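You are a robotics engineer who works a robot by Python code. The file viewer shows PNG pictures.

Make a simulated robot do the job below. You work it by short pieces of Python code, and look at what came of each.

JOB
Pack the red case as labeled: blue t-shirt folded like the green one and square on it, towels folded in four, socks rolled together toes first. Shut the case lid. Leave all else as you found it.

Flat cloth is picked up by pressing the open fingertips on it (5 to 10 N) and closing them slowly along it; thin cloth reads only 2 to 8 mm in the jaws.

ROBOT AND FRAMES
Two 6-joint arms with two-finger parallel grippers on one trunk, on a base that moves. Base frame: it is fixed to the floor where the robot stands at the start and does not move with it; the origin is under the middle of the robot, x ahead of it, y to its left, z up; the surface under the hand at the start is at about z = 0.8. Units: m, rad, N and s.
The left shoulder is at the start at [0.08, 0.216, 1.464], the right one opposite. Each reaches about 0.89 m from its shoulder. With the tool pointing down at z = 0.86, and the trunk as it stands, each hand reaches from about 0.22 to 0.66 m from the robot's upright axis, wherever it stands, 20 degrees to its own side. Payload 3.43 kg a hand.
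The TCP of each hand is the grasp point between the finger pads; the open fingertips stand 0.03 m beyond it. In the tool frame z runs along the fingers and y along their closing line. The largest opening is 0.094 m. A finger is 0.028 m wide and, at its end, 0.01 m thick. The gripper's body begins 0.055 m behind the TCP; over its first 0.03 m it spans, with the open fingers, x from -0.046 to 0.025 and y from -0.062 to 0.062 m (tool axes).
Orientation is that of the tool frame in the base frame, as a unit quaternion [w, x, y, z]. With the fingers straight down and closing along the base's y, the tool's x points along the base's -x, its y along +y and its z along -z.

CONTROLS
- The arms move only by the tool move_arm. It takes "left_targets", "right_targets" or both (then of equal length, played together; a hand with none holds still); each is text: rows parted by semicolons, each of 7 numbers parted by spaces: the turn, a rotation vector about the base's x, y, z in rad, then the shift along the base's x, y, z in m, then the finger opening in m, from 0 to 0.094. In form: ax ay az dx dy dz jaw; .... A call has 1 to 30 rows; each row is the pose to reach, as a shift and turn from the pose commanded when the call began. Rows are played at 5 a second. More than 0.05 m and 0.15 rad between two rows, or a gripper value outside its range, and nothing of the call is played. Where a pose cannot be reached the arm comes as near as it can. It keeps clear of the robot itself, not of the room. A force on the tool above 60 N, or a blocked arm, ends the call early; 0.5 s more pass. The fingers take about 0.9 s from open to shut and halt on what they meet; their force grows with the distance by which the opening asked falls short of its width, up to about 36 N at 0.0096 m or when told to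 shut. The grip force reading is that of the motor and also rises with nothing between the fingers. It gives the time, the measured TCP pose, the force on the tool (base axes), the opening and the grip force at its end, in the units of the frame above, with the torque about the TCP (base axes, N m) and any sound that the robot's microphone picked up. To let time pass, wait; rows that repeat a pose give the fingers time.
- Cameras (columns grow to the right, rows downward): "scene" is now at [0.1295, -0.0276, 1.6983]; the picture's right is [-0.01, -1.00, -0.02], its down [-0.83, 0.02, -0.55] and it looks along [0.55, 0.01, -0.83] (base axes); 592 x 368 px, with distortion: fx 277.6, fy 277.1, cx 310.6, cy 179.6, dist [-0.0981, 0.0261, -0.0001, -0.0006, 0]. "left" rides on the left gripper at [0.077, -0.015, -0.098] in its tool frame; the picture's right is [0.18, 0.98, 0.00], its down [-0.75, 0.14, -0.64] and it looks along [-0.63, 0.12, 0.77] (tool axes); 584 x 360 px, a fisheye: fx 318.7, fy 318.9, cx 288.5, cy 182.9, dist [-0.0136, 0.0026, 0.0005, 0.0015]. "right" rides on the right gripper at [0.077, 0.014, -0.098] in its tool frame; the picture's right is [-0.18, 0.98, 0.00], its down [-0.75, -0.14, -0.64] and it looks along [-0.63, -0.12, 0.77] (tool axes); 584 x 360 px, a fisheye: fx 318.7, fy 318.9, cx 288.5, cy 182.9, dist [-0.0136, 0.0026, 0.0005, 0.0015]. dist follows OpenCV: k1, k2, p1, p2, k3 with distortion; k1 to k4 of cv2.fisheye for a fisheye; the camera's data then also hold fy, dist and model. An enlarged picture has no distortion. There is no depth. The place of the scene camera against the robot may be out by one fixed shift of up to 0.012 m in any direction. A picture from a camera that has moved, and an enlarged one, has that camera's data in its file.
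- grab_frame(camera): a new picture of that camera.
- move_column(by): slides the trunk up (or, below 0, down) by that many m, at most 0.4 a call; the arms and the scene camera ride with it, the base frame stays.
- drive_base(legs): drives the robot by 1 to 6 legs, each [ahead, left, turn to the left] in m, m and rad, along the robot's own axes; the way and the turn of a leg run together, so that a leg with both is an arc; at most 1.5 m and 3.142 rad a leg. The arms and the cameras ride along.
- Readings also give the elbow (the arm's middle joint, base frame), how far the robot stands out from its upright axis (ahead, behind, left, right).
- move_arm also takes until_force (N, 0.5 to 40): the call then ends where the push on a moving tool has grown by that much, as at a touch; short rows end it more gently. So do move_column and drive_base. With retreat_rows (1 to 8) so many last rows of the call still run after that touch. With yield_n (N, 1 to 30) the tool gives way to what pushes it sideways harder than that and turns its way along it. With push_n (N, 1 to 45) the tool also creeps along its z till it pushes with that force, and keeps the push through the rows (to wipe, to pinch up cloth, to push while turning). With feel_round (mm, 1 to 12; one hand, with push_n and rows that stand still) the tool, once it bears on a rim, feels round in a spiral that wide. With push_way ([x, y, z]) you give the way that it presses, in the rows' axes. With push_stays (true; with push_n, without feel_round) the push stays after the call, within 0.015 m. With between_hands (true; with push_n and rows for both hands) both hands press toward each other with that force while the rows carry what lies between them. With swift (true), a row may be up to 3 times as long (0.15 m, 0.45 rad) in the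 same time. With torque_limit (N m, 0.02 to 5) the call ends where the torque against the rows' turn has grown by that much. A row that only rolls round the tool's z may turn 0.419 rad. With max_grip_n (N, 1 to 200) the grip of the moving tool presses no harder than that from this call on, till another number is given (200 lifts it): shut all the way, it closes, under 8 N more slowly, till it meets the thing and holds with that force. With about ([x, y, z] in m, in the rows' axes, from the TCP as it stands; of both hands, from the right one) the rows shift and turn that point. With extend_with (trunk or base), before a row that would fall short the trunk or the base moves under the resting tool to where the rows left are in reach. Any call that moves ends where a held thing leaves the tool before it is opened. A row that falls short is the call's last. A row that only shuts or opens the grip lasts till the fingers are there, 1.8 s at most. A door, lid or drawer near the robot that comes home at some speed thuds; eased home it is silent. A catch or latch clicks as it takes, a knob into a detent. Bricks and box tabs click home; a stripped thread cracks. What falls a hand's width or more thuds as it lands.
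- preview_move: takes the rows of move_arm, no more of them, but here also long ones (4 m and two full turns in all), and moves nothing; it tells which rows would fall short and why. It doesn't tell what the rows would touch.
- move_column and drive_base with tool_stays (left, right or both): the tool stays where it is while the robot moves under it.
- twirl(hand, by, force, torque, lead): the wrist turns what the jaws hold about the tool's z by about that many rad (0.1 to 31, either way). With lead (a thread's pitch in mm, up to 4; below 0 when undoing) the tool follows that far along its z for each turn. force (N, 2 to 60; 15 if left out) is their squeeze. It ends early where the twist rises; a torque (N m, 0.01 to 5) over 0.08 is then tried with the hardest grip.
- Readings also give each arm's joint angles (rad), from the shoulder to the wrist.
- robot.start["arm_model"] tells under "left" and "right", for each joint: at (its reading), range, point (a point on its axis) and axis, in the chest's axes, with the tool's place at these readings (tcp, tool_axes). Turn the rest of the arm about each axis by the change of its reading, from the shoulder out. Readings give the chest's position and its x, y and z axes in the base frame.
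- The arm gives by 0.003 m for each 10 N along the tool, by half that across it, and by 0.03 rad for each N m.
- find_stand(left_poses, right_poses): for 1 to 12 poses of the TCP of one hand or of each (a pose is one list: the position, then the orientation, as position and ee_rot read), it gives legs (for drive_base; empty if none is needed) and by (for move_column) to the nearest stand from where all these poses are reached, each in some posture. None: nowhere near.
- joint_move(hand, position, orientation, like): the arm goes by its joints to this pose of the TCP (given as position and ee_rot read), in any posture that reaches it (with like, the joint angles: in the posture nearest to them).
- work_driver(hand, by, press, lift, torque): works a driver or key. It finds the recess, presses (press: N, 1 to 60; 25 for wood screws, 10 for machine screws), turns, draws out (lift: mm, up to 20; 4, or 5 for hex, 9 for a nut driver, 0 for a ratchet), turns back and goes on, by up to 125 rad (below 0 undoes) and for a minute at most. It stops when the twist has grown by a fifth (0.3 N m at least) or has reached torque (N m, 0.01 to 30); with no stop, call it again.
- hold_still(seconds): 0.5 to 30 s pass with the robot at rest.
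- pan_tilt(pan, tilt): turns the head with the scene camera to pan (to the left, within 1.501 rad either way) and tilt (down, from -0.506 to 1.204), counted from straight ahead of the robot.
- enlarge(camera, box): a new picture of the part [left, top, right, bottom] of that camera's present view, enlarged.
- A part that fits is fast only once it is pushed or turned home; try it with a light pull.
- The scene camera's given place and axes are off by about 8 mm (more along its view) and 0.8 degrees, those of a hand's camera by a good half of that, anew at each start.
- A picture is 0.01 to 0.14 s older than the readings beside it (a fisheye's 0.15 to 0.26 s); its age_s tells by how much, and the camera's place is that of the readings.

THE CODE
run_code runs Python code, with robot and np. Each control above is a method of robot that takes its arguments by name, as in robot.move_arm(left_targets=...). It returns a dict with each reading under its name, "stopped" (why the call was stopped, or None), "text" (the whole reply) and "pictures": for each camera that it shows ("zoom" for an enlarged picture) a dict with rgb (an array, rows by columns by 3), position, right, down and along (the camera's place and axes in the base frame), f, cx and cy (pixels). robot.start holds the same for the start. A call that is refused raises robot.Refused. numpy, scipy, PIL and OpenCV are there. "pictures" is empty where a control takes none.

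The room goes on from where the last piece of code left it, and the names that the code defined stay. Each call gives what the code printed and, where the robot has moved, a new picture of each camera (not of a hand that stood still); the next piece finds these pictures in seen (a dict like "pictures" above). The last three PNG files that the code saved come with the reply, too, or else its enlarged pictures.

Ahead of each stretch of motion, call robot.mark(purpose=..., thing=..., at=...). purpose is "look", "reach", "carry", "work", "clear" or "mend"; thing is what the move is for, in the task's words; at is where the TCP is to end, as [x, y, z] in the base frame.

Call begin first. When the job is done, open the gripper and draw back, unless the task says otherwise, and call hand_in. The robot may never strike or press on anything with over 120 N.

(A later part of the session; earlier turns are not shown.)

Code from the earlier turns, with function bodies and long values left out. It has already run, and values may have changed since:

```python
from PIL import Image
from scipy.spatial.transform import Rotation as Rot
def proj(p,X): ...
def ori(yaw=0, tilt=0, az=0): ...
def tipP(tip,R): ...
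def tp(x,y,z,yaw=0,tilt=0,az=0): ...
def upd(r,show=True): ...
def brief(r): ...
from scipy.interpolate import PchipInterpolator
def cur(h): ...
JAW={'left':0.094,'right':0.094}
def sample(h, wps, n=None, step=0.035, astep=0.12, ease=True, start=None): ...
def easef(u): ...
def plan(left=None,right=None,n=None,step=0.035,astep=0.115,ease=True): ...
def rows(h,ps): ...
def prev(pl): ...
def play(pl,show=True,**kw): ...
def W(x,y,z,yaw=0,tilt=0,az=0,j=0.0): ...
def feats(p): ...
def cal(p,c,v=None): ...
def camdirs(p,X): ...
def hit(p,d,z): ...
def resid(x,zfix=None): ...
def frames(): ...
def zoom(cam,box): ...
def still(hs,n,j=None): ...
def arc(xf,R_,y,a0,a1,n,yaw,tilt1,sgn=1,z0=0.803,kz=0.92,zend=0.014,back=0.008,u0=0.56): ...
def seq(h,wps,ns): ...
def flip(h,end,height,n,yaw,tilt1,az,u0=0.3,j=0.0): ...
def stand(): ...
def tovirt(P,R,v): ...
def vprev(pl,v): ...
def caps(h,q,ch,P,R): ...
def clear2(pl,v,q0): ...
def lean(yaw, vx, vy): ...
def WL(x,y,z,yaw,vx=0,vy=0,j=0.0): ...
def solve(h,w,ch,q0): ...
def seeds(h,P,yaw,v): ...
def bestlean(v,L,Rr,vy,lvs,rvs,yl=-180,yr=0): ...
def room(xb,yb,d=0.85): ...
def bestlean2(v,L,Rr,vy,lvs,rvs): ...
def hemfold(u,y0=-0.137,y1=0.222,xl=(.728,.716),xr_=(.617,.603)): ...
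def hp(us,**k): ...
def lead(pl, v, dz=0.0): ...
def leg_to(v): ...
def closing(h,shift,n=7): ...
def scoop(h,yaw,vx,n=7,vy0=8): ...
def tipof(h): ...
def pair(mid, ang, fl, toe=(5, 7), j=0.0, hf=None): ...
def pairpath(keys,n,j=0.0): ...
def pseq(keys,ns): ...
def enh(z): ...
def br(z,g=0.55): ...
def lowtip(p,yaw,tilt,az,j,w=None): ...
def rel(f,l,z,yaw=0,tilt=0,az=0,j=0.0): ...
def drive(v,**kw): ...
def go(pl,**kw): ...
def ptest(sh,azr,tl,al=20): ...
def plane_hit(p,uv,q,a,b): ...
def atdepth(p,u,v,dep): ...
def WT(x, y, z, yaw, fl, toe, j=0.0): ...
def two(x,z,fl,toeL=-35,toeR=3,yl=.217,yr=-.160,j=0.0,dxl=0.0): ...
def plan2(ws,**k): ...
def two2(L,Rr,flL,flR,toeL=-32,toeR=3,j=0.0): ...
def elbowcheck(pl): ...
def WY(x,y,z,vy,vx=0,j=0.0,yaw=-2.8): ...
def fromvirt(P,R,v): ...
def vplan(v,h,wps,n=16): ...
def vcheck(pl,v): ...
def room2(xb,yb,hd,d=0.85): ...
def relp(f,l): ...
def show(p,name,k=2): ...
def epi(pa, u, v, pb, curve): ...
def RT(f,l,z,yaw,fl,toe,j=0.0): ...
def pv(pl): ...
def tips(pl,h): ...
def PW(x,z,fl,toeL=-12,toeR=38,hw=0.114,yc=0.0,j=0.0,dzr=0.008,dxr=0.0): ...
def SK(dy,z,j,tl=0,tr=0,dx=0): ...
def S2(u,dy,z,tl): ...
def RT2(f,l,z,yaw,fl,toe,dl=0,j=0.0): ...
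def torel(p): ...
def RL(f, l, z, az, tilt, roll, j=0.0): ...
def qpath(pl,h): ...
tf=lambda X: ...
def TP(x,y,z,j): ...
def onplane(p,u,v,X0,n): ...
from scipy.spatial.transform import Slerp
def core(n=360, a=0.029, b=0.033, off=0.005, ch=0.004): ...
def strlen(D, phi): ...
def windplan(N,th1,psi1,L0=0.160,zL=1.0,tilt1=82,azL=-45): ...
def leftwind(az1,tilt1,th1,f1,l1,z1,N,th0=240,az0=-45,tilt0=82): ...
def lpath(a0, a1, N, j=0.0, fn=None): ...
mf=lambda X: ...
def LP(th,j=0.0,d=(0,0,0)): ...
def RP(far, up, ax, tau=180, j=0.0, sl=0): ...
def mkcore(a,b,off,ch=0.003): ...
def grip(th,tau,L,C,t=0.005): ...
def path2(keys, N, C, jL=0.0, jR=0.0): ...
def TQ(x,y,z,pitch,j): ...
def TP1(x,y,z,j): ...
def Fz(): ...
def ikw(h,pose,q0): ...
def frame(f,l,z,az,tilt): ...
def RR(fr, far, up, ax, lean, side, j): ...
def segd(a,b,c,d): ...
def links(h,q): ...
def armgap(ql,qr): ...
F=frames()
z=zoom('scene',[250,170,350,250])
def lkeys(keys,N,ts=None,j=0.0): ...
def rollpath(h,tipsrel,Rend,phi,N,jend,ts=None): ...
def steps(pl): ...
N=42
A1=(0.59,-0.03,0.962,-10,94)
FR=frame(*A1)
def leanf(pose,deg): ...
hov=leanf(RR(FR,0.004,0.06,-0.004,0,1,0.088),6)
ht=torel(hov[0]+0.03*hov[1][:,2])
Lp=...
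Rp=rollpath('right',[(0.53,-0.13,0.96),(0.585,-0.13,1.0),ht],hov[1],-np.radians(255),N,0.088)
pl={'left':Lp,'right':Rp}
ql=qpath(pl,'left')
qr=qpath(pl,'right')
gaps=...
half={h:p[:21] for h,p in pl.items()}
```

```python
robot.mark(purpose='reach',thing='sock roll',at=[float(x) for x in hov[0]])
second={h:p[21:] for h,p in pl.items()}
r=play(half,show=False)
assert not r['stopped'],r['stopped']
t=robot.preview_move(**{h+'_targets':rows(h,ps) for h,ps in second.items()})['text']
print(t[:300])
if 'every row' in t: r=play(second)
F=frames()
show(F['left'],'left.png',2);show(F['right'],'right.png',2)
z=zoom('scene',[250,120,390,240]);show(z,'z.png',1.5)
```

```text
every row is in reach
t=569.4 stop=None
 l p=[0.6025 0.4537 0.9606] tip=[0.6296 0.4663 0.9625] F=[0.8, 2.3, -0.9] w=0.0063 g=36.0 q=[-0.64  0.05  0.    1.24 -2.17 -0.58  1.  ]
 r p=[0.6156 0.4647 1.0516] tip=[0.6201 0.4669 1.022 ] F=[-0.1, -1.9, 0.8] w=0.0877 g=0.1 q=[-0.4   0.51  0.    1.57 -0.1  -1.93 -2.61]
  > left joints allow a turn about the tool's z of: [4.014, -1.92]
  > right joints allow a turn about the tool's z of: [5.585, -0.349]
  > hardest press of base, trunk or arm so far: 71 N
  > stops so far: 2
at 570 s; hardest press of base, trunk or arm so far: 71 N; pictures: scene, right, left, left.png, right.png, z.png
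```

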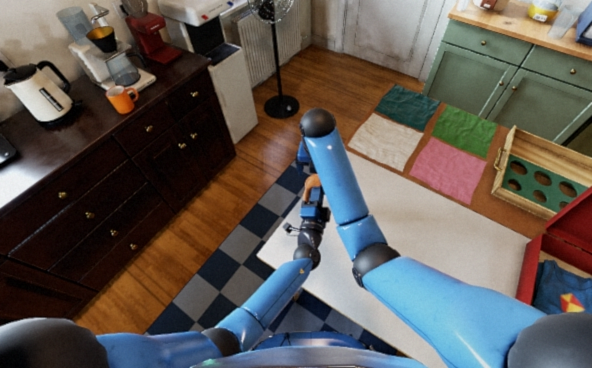

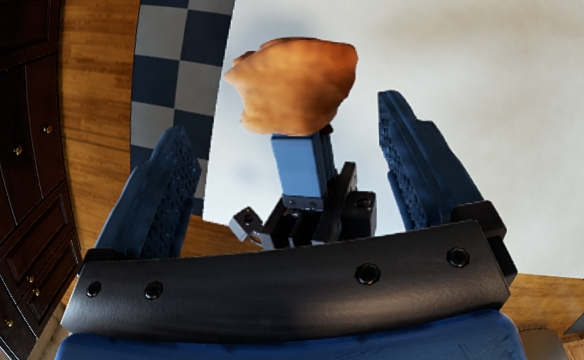

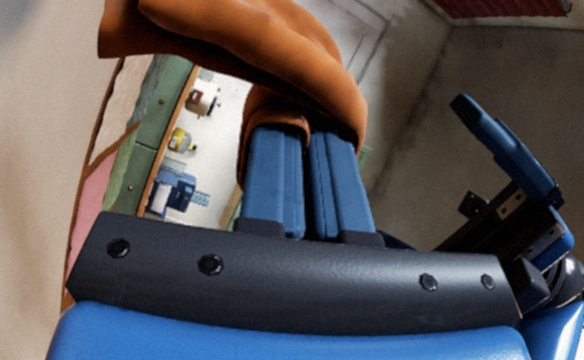

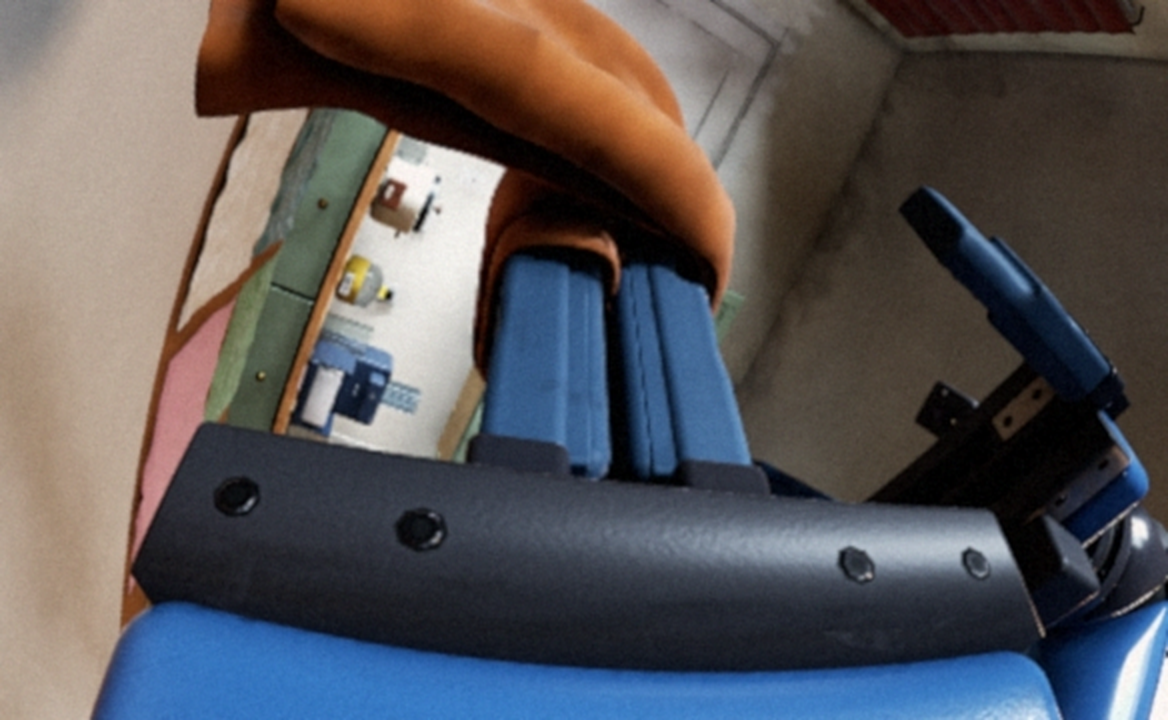

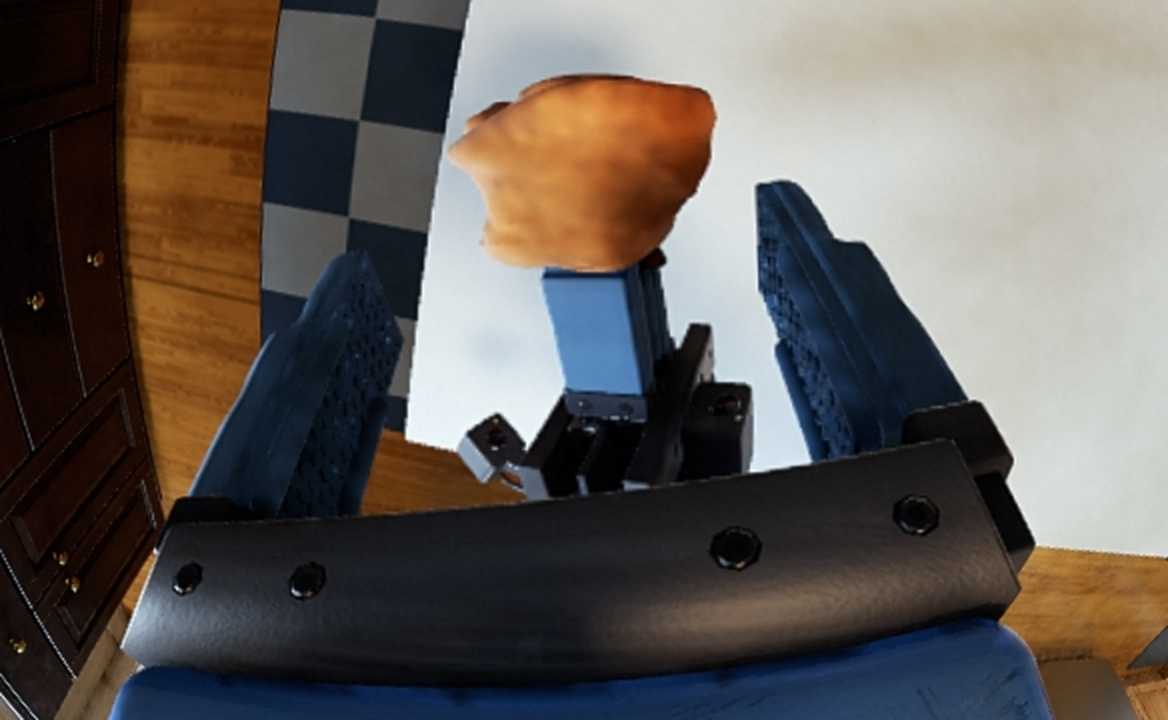

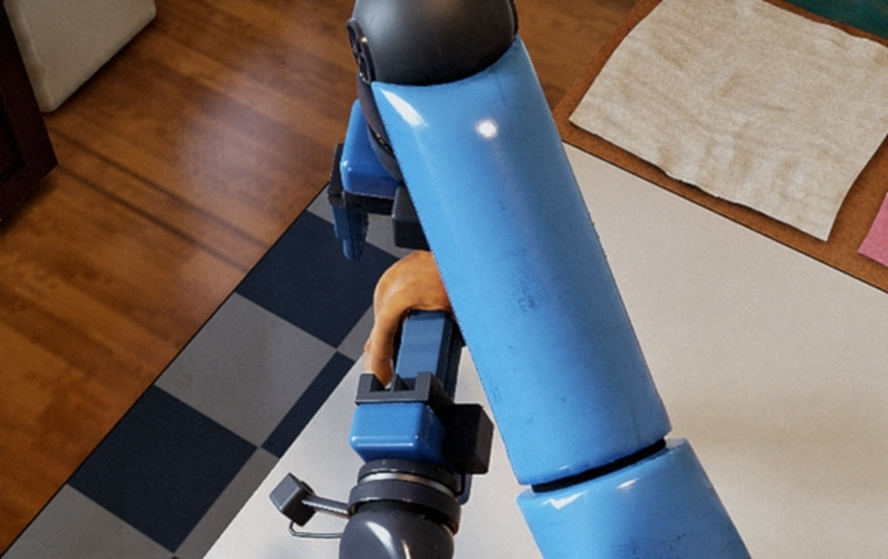

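```python
from PIL import ImageDraw
T1,U1,F1,X1=FR
m1=lambda X:np.round([np.dot(X-T1,F1),np.dot(X-T1,U1),np.dot(X-T1,X1)],4)
pt=lambda far,up,ax:T1+F1*far+U1*up+X1*ax
def overlay(p,segs,name,k=2):
    h,w=p['rgb'].shape[:2];im=Image.fromarray(p['rgb']).resize((int(w*k),int(h*k)),Image.LANCZOS);d=ImageDraw.Draw(im)
    for pts,col in segs:
        uv=[tuple((np.array(proj(p,X)).ravel()[:2]+0.5)*k) for X in pts];d.line(uv,fill=col,width=1)
    im.save(name)
def toolbox(h,ax0,ax1,hx,hy):
    P,R=cur(h);T=P+0.03*R[:,2];o=[]
    for a in (ax0,ax1): o.append([T+R@np.array([x*hx,y*hy,a]) for x,y in [(1,1),(1,-1),(-1,-1),(-1,1),(1,1)]])
    return o
segs=[(b,'lime') for b in toolbox('left',-0.03,-0.075,0.014,0.018)]+[([pt(0.025*np.sin(a),0.025*np.cos(a),ax) for a in np.linspace(0,6.283,30)],c) for ax,c in ((-0.03,'cyan'),(0,'yellow'),(0.03,'red'))]
segs+=[(b,'magenta') for b in toolbox('right',0,0,0.014,0.044)]
overlay(F['right'],segs,'right.png');overlay(F['left'],segs,'left.png')
print(m1(tipof('left')),m1(tipof('right')))
```

```text
[-0.      0.0006 -0.0003] [ 0.0044  0.0605 -0.0045]
at 570 s; hardest press of base, trunk or arm so far: 71 N; pictures: right.png, left.png
```

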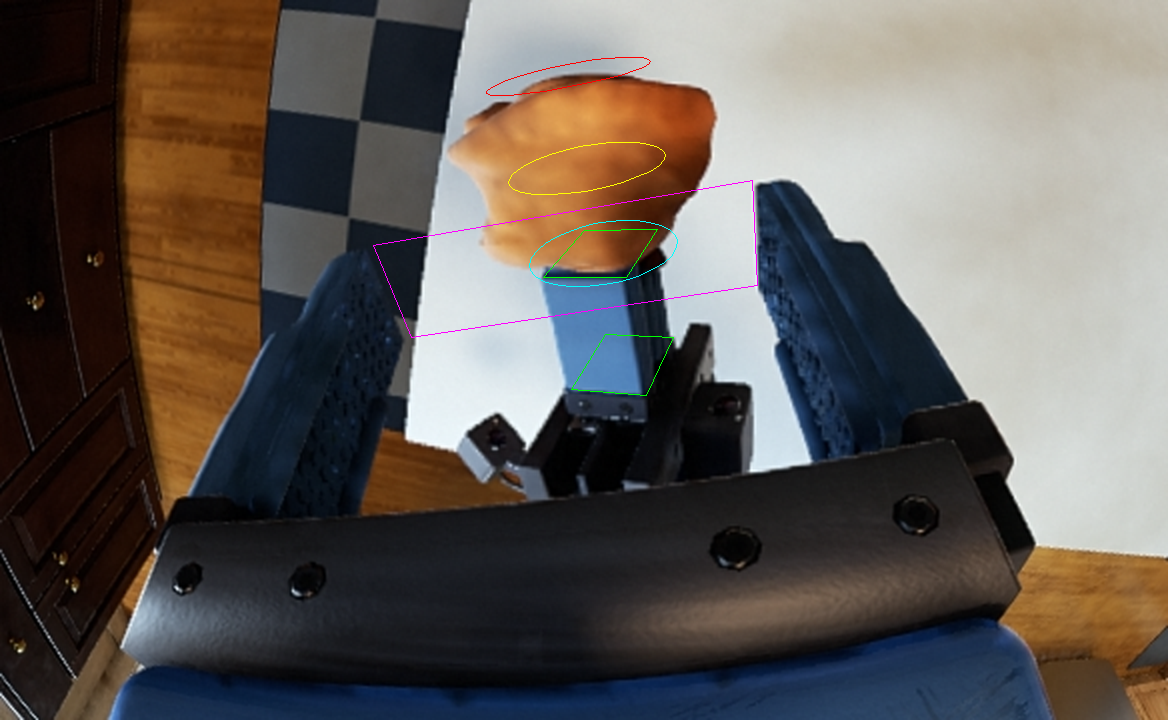

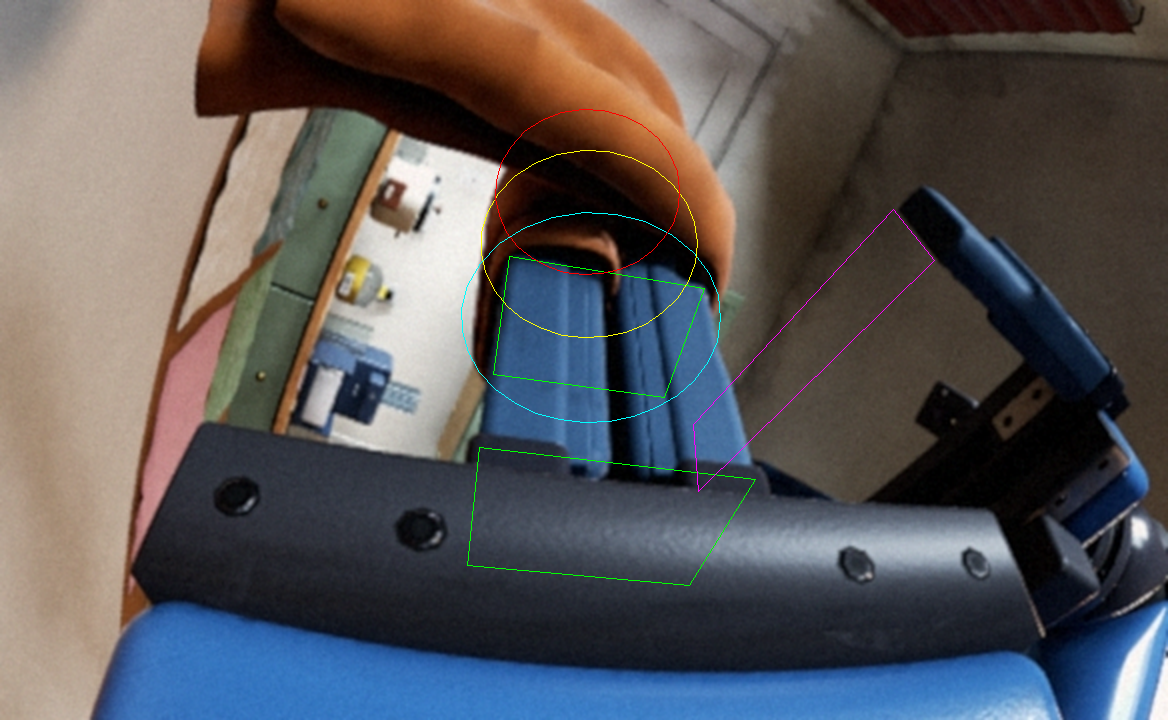

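```python
rs=[]
for i in range(8):
    s=easef((i+1)/8);rs.append(leanf(RR(FR,0.004-0.002*s,0.06-0.08*s,-0.004+0.002*s,0,1,0.094),6*(1-s)))
for j in (0.085,0.075,0.066,0.058,0.058): rs.append(RR(FR,0.002,-0.02,-0.002,0,1,j))
pl={'right':rs};print(steps(pl),qpath(pl,'right')[-1])
robot.mark(purpose='reach',thing='sock roll',at=[float(x) for x in rs[-1][0]])
r=go(pl)
F=frames()
show(F['left'],'left.png',2);show(F['right'],'right.png',2)
```

```text
{'right': (np.float64(0.012), 0.016)} [-0.36  0.53  0.    1.28 -0.02 -1.75 -2.62  0.  ]
t=573.4 stop=None
 l p=[0.6025 0.4538 0.9607] tip=[0.6297 0.4664 0.9626] F=[0.5, 2.9, -0.7] w=0.0063 g=36.4 q=[-0.64  0.05  0.    1.24 -2.17 -0.58  1.  ]
 r p=[0.6271 0.4673 0.9714] tip=[0.6291 0.4682 0.9415] F=[0.1, -1.6, 1.4] w=0.0577 g=0.3 q=[-0.36  0.52  0.    1.29 -0.04 -1.75 -2.62]
  > right joints allow a turn about the tool's z of: [5.585, -0.349]
  > hardest press of base, trunk or arm so far: 71 N
  > stops so far: 2
at 574 s; hardest press of base, trunk or arm so far: 71 N; pictures: scene, right, left.png, right.png
```

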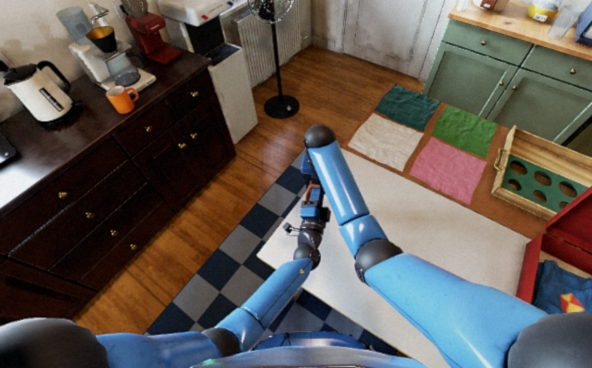

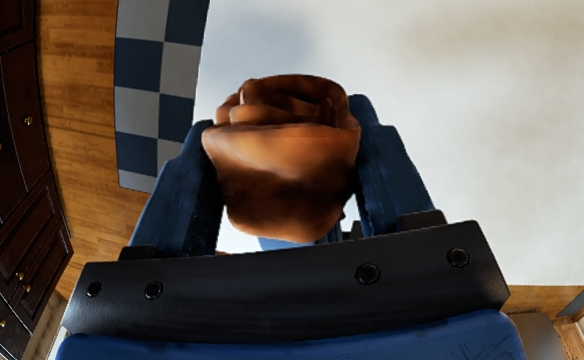

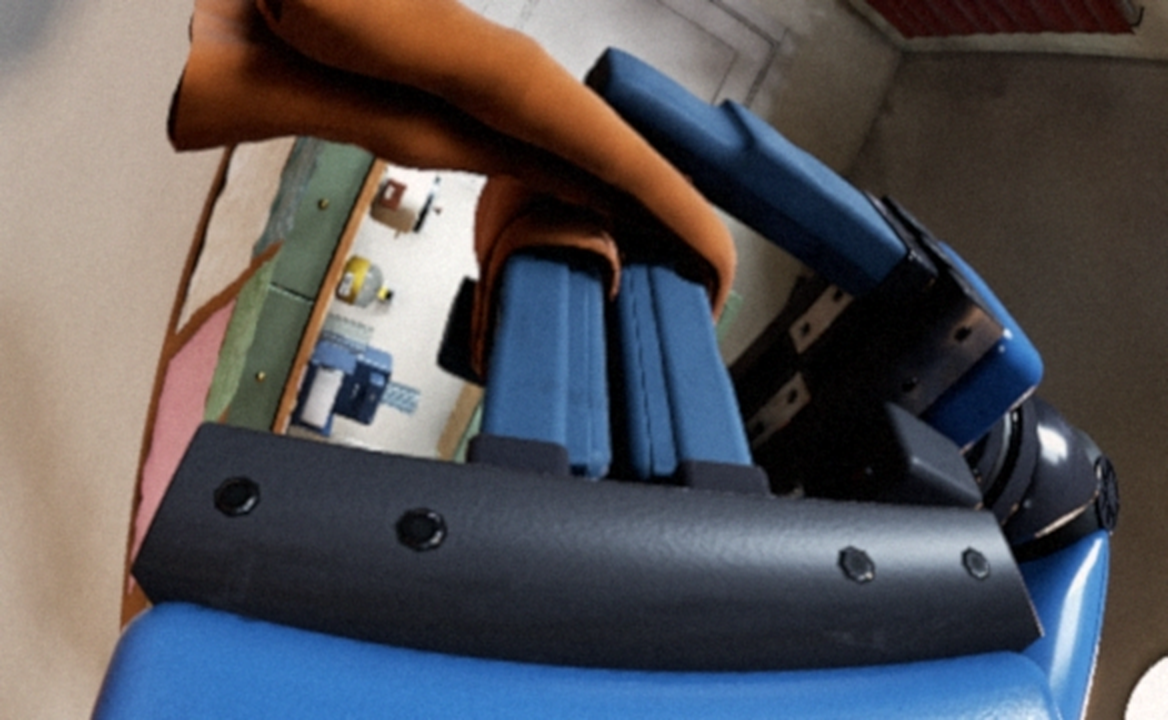

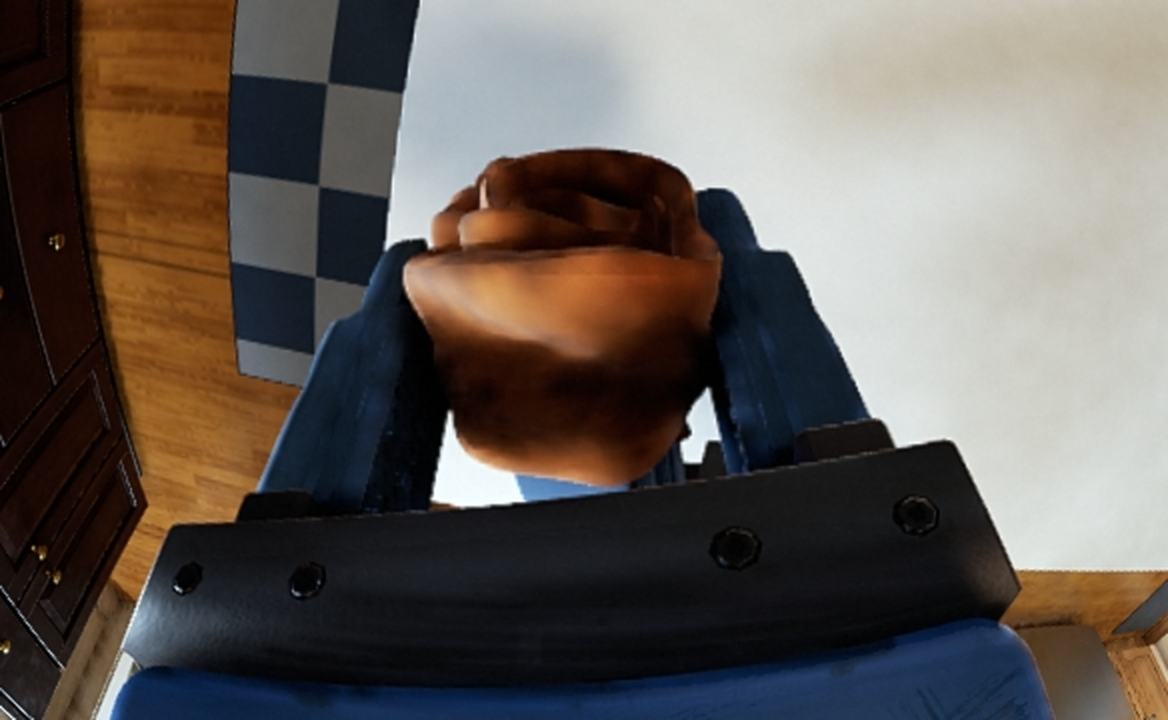

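```python
N=18
pl={'left':[RL(*A1,250+115*easef((i+1)/N),0.0) for i in range(N)],'right':[RR(FR,0.002,-0.02,-0.002,0,1,0.054)]*N}
print(steps(pl),qpath(pl,'left')[-1])
robot.mark(purpose='work',thing='socks',at=[float(x) for x in pl['left'][-1][0]])
r=go(pl)
F=frames()
show(F['left'],'left.png',2);show(F['right'],'right.png',2)
z=zoom('scene',[280,160,350,230]);show(z,'z.png',1.5)
```

```text
{'left': (np.float64(0.001), 0.139), 'right': (np.float64(0.001), 0.007)} [-0.64  0.05  0.    1.24 -2.17 -0.57 -1.02  0.  ]
t=578.6 stop=None
 l p=[0.6026 0.4543 0.9596] tip=[0.6298 0.4668 0.9617] F=[0.6, 3.5, 0.3] w=0.0063 g=36.1 q=[-0.63  0.05  0.    1.23 -2.2  -0.58 -0.98]
 r p=[0.6267 0.4668 0.9715] tip=[0.6286 0.4678 0.9416] F=[0.5, -1.0, 1.4] w=0.0544 g=1.5 q=[-0.36  0.52  0.    1.3  -0.03 -1.75 -2.61]
  > left joints allow a turn about the tool's z of: [1.92, -4.014]
  > right joints allow a turn about the tool's z of: [5.585, -0.349]
  > hardest press of base, trunk or arm so far: 71 N
  > stops so far: 2
at 582 s; hardest press of base, trunk or arm so far: 71 N; pictures: scene, right, left, left.png, right.png, z.png
```

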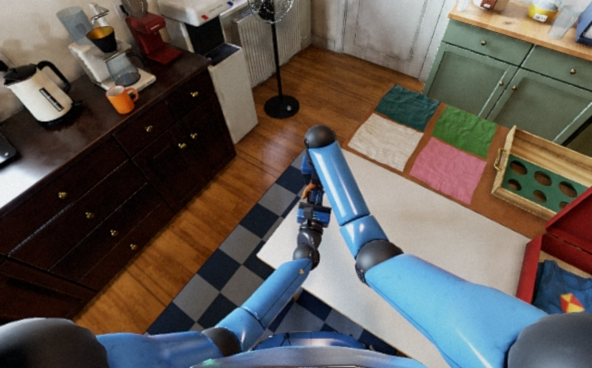

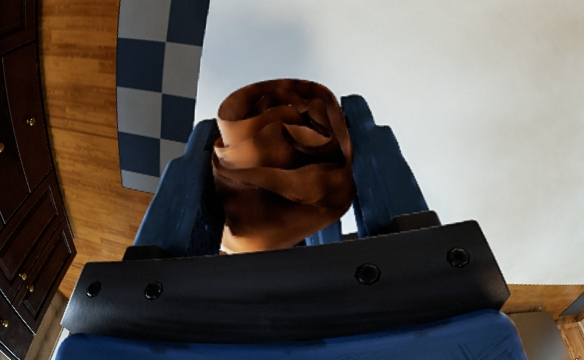

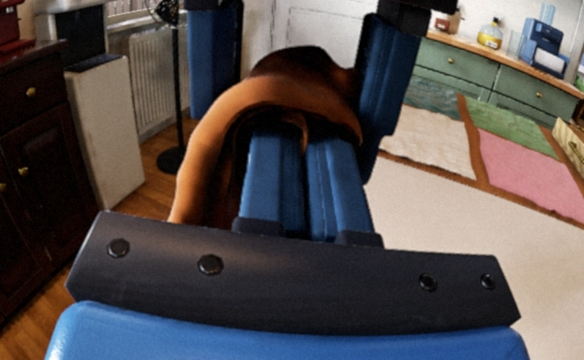

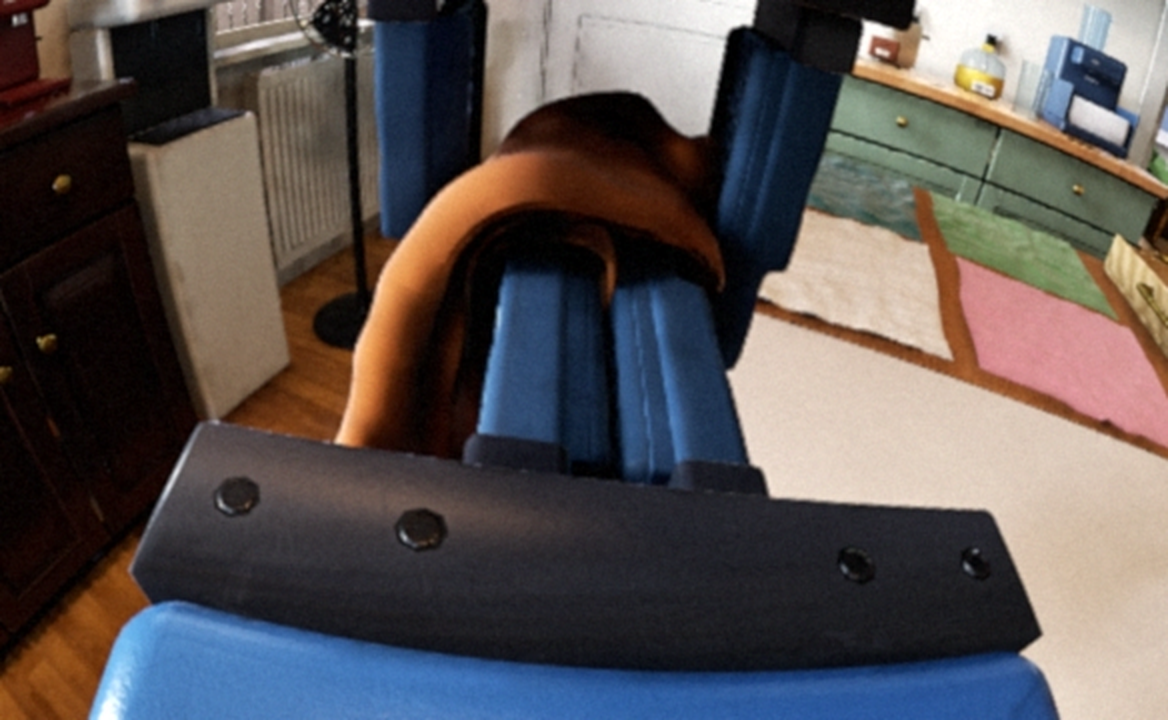

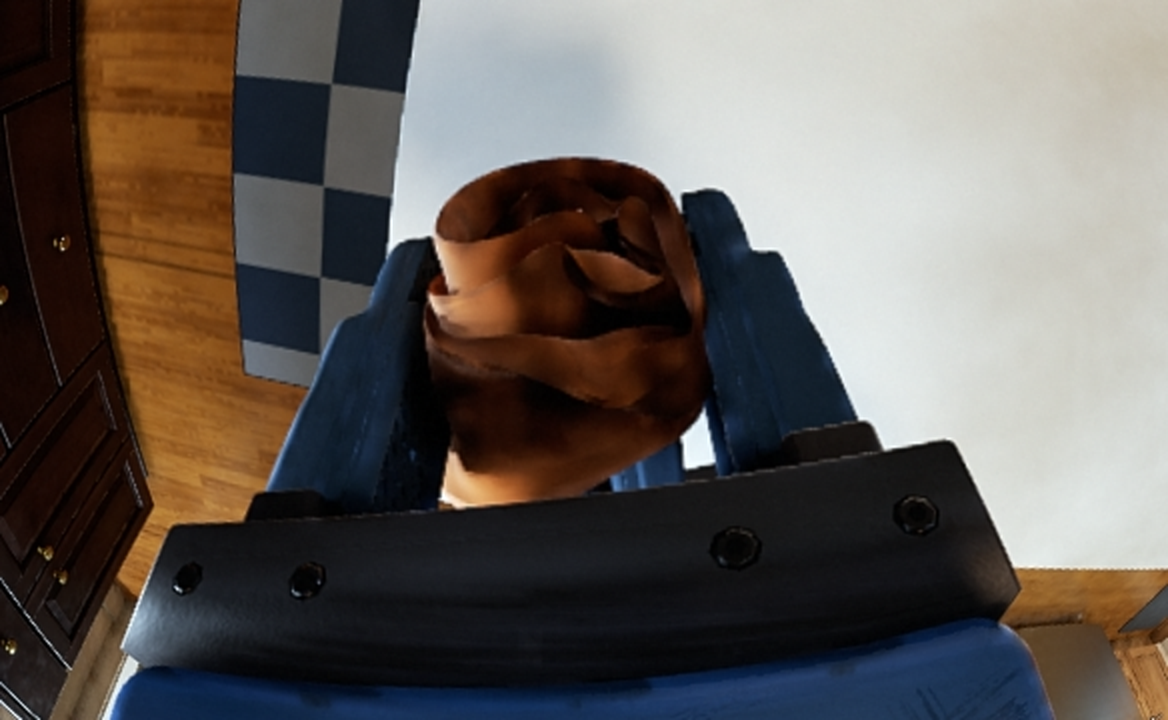

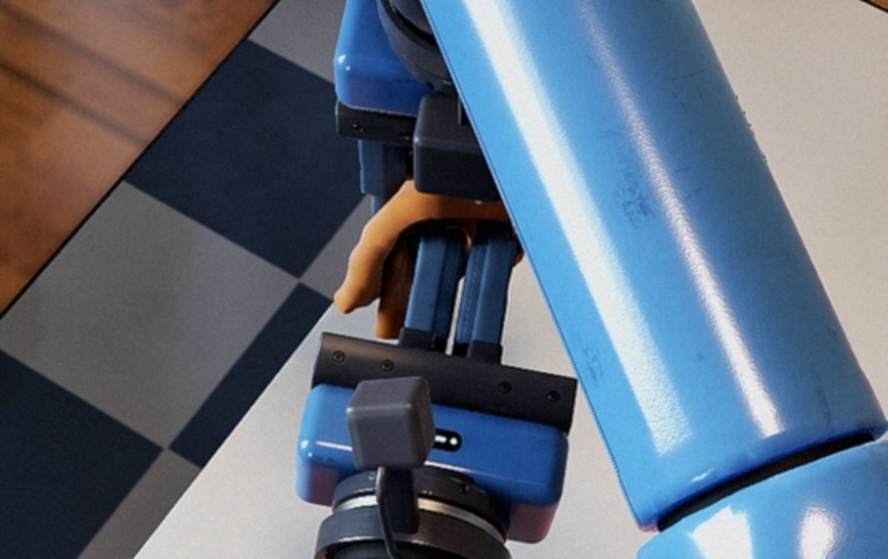

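```python
z=zoom('scene',[290,178,330,212]);show(z,'z.png',2);print(z['rgb'].shape)
segs=[(b,'lime') for b in toolbox('left',-0.03,-0.075,0.014,0.018)]+[([pt(0.03*np.sin(a),0.03*np.cos(a),ax) for a in np.linspace(0,6.283,30)],c) for ax,c in ((-0.03,'cyan'),(-0.05,'yellow'))]
segs+=[(b,'magenta') for b in toolbox('right',0,0,0.014,0.027)]
overlay(z,segs,'z.png',2);overlay(F['left'],segs,'left.png')
z0=zoom('scene',[280,160,350,230])
for nm,(u,v) in dict(outer=(342,308),inner=(385,338),step=(440,237)).items():
    for up in (0.014,0,-0.015,-0.03,-0.045):
        X=onplane(z0,u/1.5,v/1.5,pt(0,up,0),U1);print(nm,m1(X),np.round(proj(F['left'],X)*2))
```

```text
(373, 592, 3)
outer [ 0.0391  0.014  -0.0722] [[308. 415.]]
outer [ 0.0409  0.     -0.0653] [[328. 447.]]
outer [ 0.0429 -0.015  -0.0579] [[343. 472.]]
outer [ 0.0449 -0.03   -0.0505] [[355. 491.]]
outer [ 0.0469 -0.045  -0.043 ] [[365. 505.]]
inner [ 0.0212  0.014  -0.082 ] [[430. 487.]]
inner [ 0.0227 -0.     -0.0753] [[434. 511.]]
inner [ 0.0244 -0.015  -0.068 ] [[437. 529.]]
inner [ 0.026  -0.03   -0.0608] [[439. 542.]]
inner [ 0.0276 -0.045  -0.0536] [[441. 552.]]
step [ 0.0077  0.014  -0.037 ] [[555. 280.]]
step [ 0.009   0.     -0.0294] [[544. 320.]]
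step [ 0.0104 -0.015  -0.0212] [[534. 353.]]
step [ 0.0117 -0.03   -0.0131] [[527. 380.]]
step [ 0.0131 -0.045  -0.0049] [[521. 401.]]
at 582 s; hardest press of base, trunk or arm so far: 71 N; pictures: z.png, left.png
```

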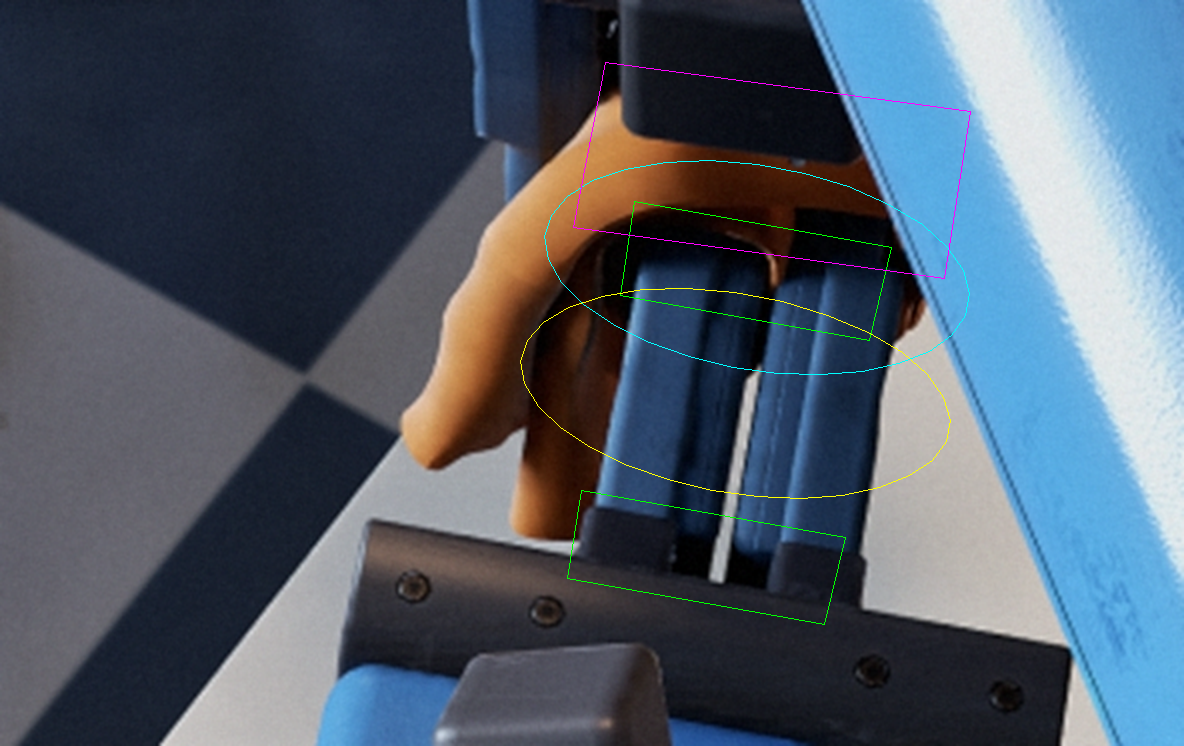

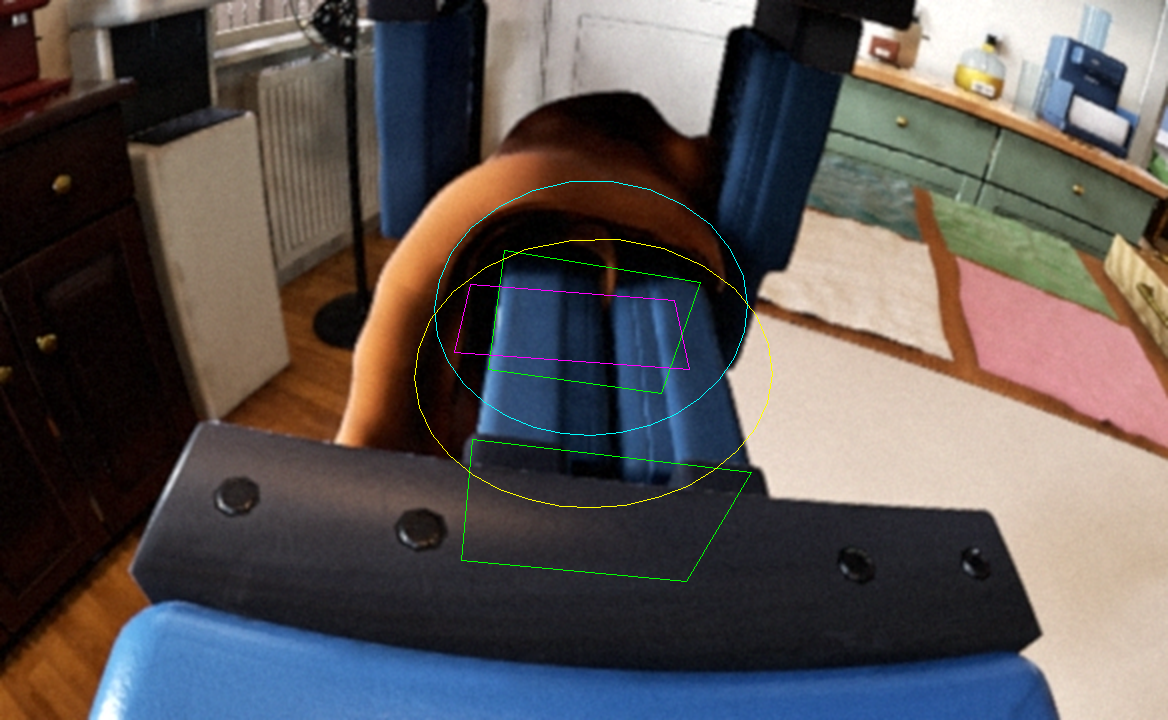

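```python
N=6
pl={'left':[RL(*A1,365+33*easef((i+1)/N),0.0) for i in range(N)]}
print(steps(pl))
robot.mark(purpose='work',thing='socks',at=[float(x) for x in pl['left'][-1][0]])
r=go(pl)
F=frames()
show(F['left'],'left.png',2);show(F['right'],'right.png',2)
z=zoom('scene',[290,178,330,212]);show(z,'z.png',2)
```

```text
{'left': (np.float64(0.0), 0.117)}
t=583.4 stop=None
 l p=[0.6025 0.4542 0.9603] tip=[0.6297 0.4668 0.9623] F=[0.5, 3.3, -1.1] w=0.0063 g=35.7 q=[-0.63  0.05  0.    1.24 -2.18 -0.57 -1.57]
 r p=[0.6269 0.4666 0.9714] tip=[0.6287 0.4677 0.9415] F=[-0.1, -1.9, 1.3] w=0.0551 g=5.0 q=[-0.36  0.52  0.    1.3  -0.03 -1.75 -2.61]
  > left joints allow a turn about the tool's z of: [1.396, -4.538]
  > hardest press of base, trunk or arm so far: 71 N
  > stops so far: 2
at 584 s; hardest press of base, trunk or arm so far: 71 N; pictures: scene, left, left.png, right.png, z.png
```

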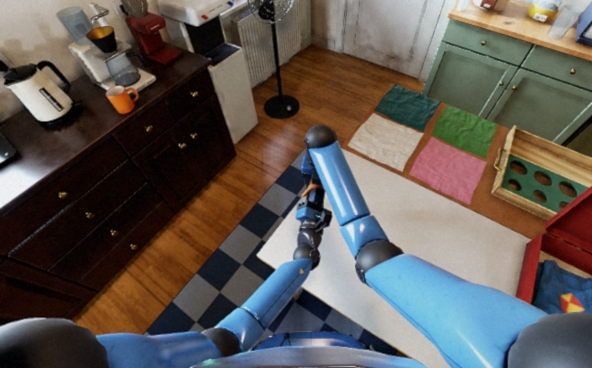

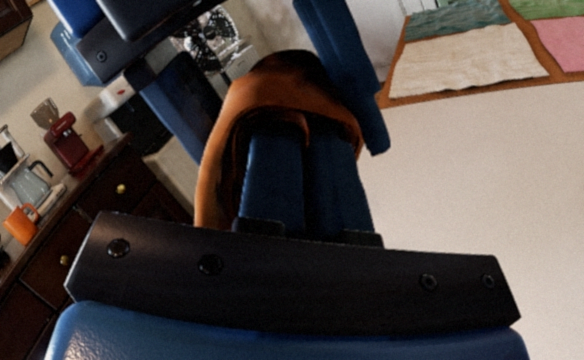

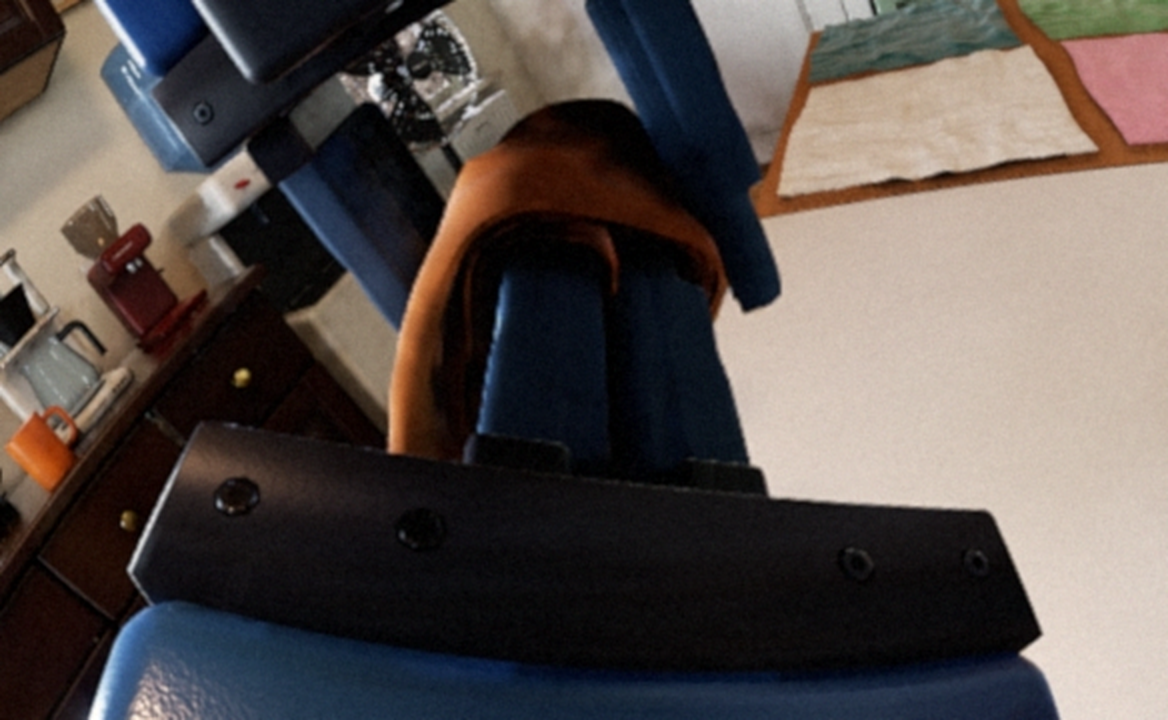

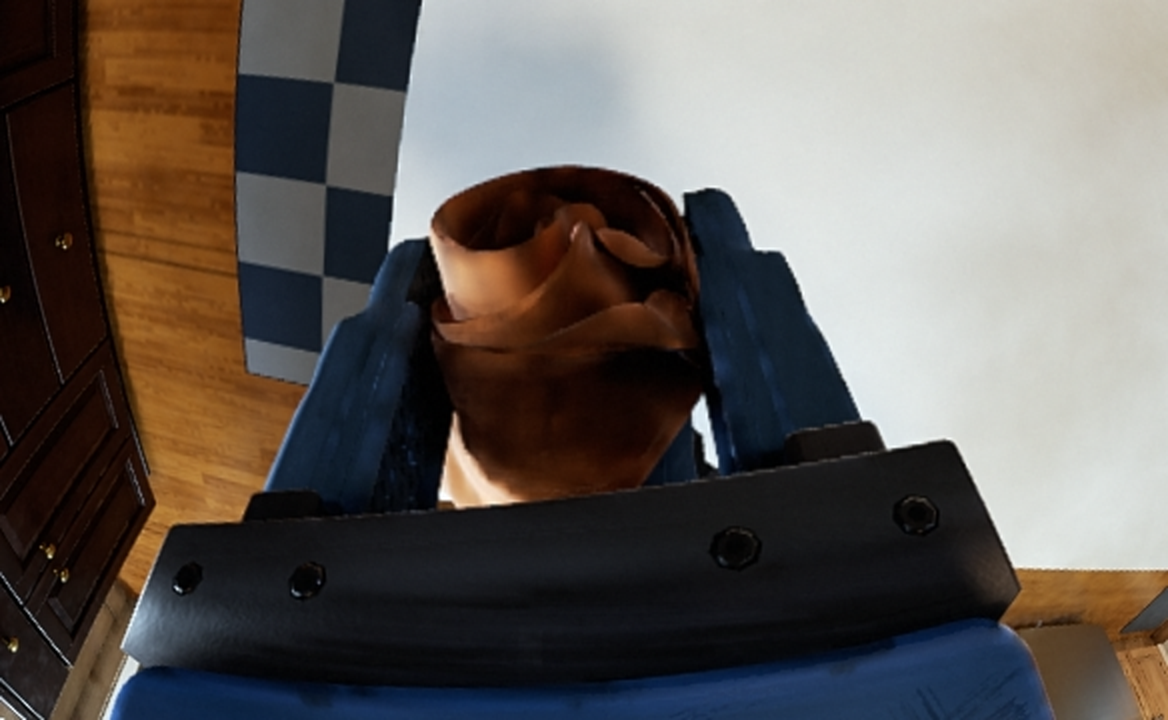

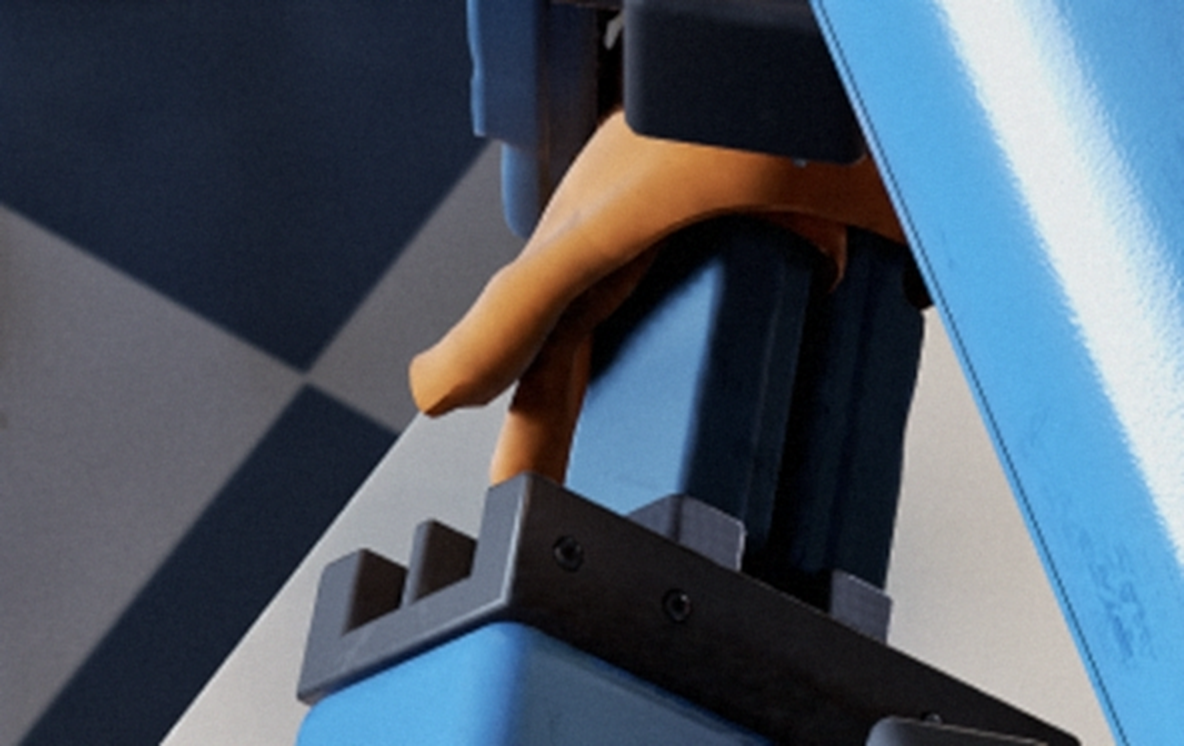

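```python
def LW(ax,j,th=398):
    P,R,_=RL(*A1,th,j);return (P+X1*ax,R,j)
pl={'left':[LW(0,0.012)]*3+[LW(-0.003*(i+1),0.012) for i in range(4)],'right':[RR(FR,0.002,-0.02,-0.002,0,1,0.057)]*7}
robot.mark(purpose='clear',thing='sock roll',at=[float(x) for x in LW(-0.08,0)[0]])
F0=Fz()
r=go(pl);print(F0)
F=frames()
show(F['left'],'left.png',2);show(F['right'],'right.png',2)
z=zoom('scene',[290,178,330,212]);show(z,'z.png',2)
```

```text
t=585.8 stop=None
 l p=[0.593  0.4495 0.9591] tip=[0.6202 0.4621 0.9612] F=[1.0, 5.8, -0.8] w=0.0100 g=0.0 q=[-0.65  0.02  0.    1.26 -2.18 -0.59 -1.58]
 r p=[0.6258 0.4669 0.9718] tip=[0.6279 0.4675 0.9419] F=[-1.1, -3.5, 0.4] w=0.0570 g=1.9 q=[-0.37  0.52  0.    1.29 -0.04 -1.76 -2.61]
  > left joints allow a turn about the tool's z of: [1.396, -4.538]
  > right joints allow a turn about the tool's z of: [5.585, -0.349]
  > hardest press of base, trunk or arm so far: 71 N
  > stops so far: 2
(array([ 0.5,  3.3, -1.1]), array([-0.1, -1.9,  1.3]))
at 589 s; hardest press of base, trunk or arm so far: 71 N; pictures: scene, left, left.png, right.png, z.png
```

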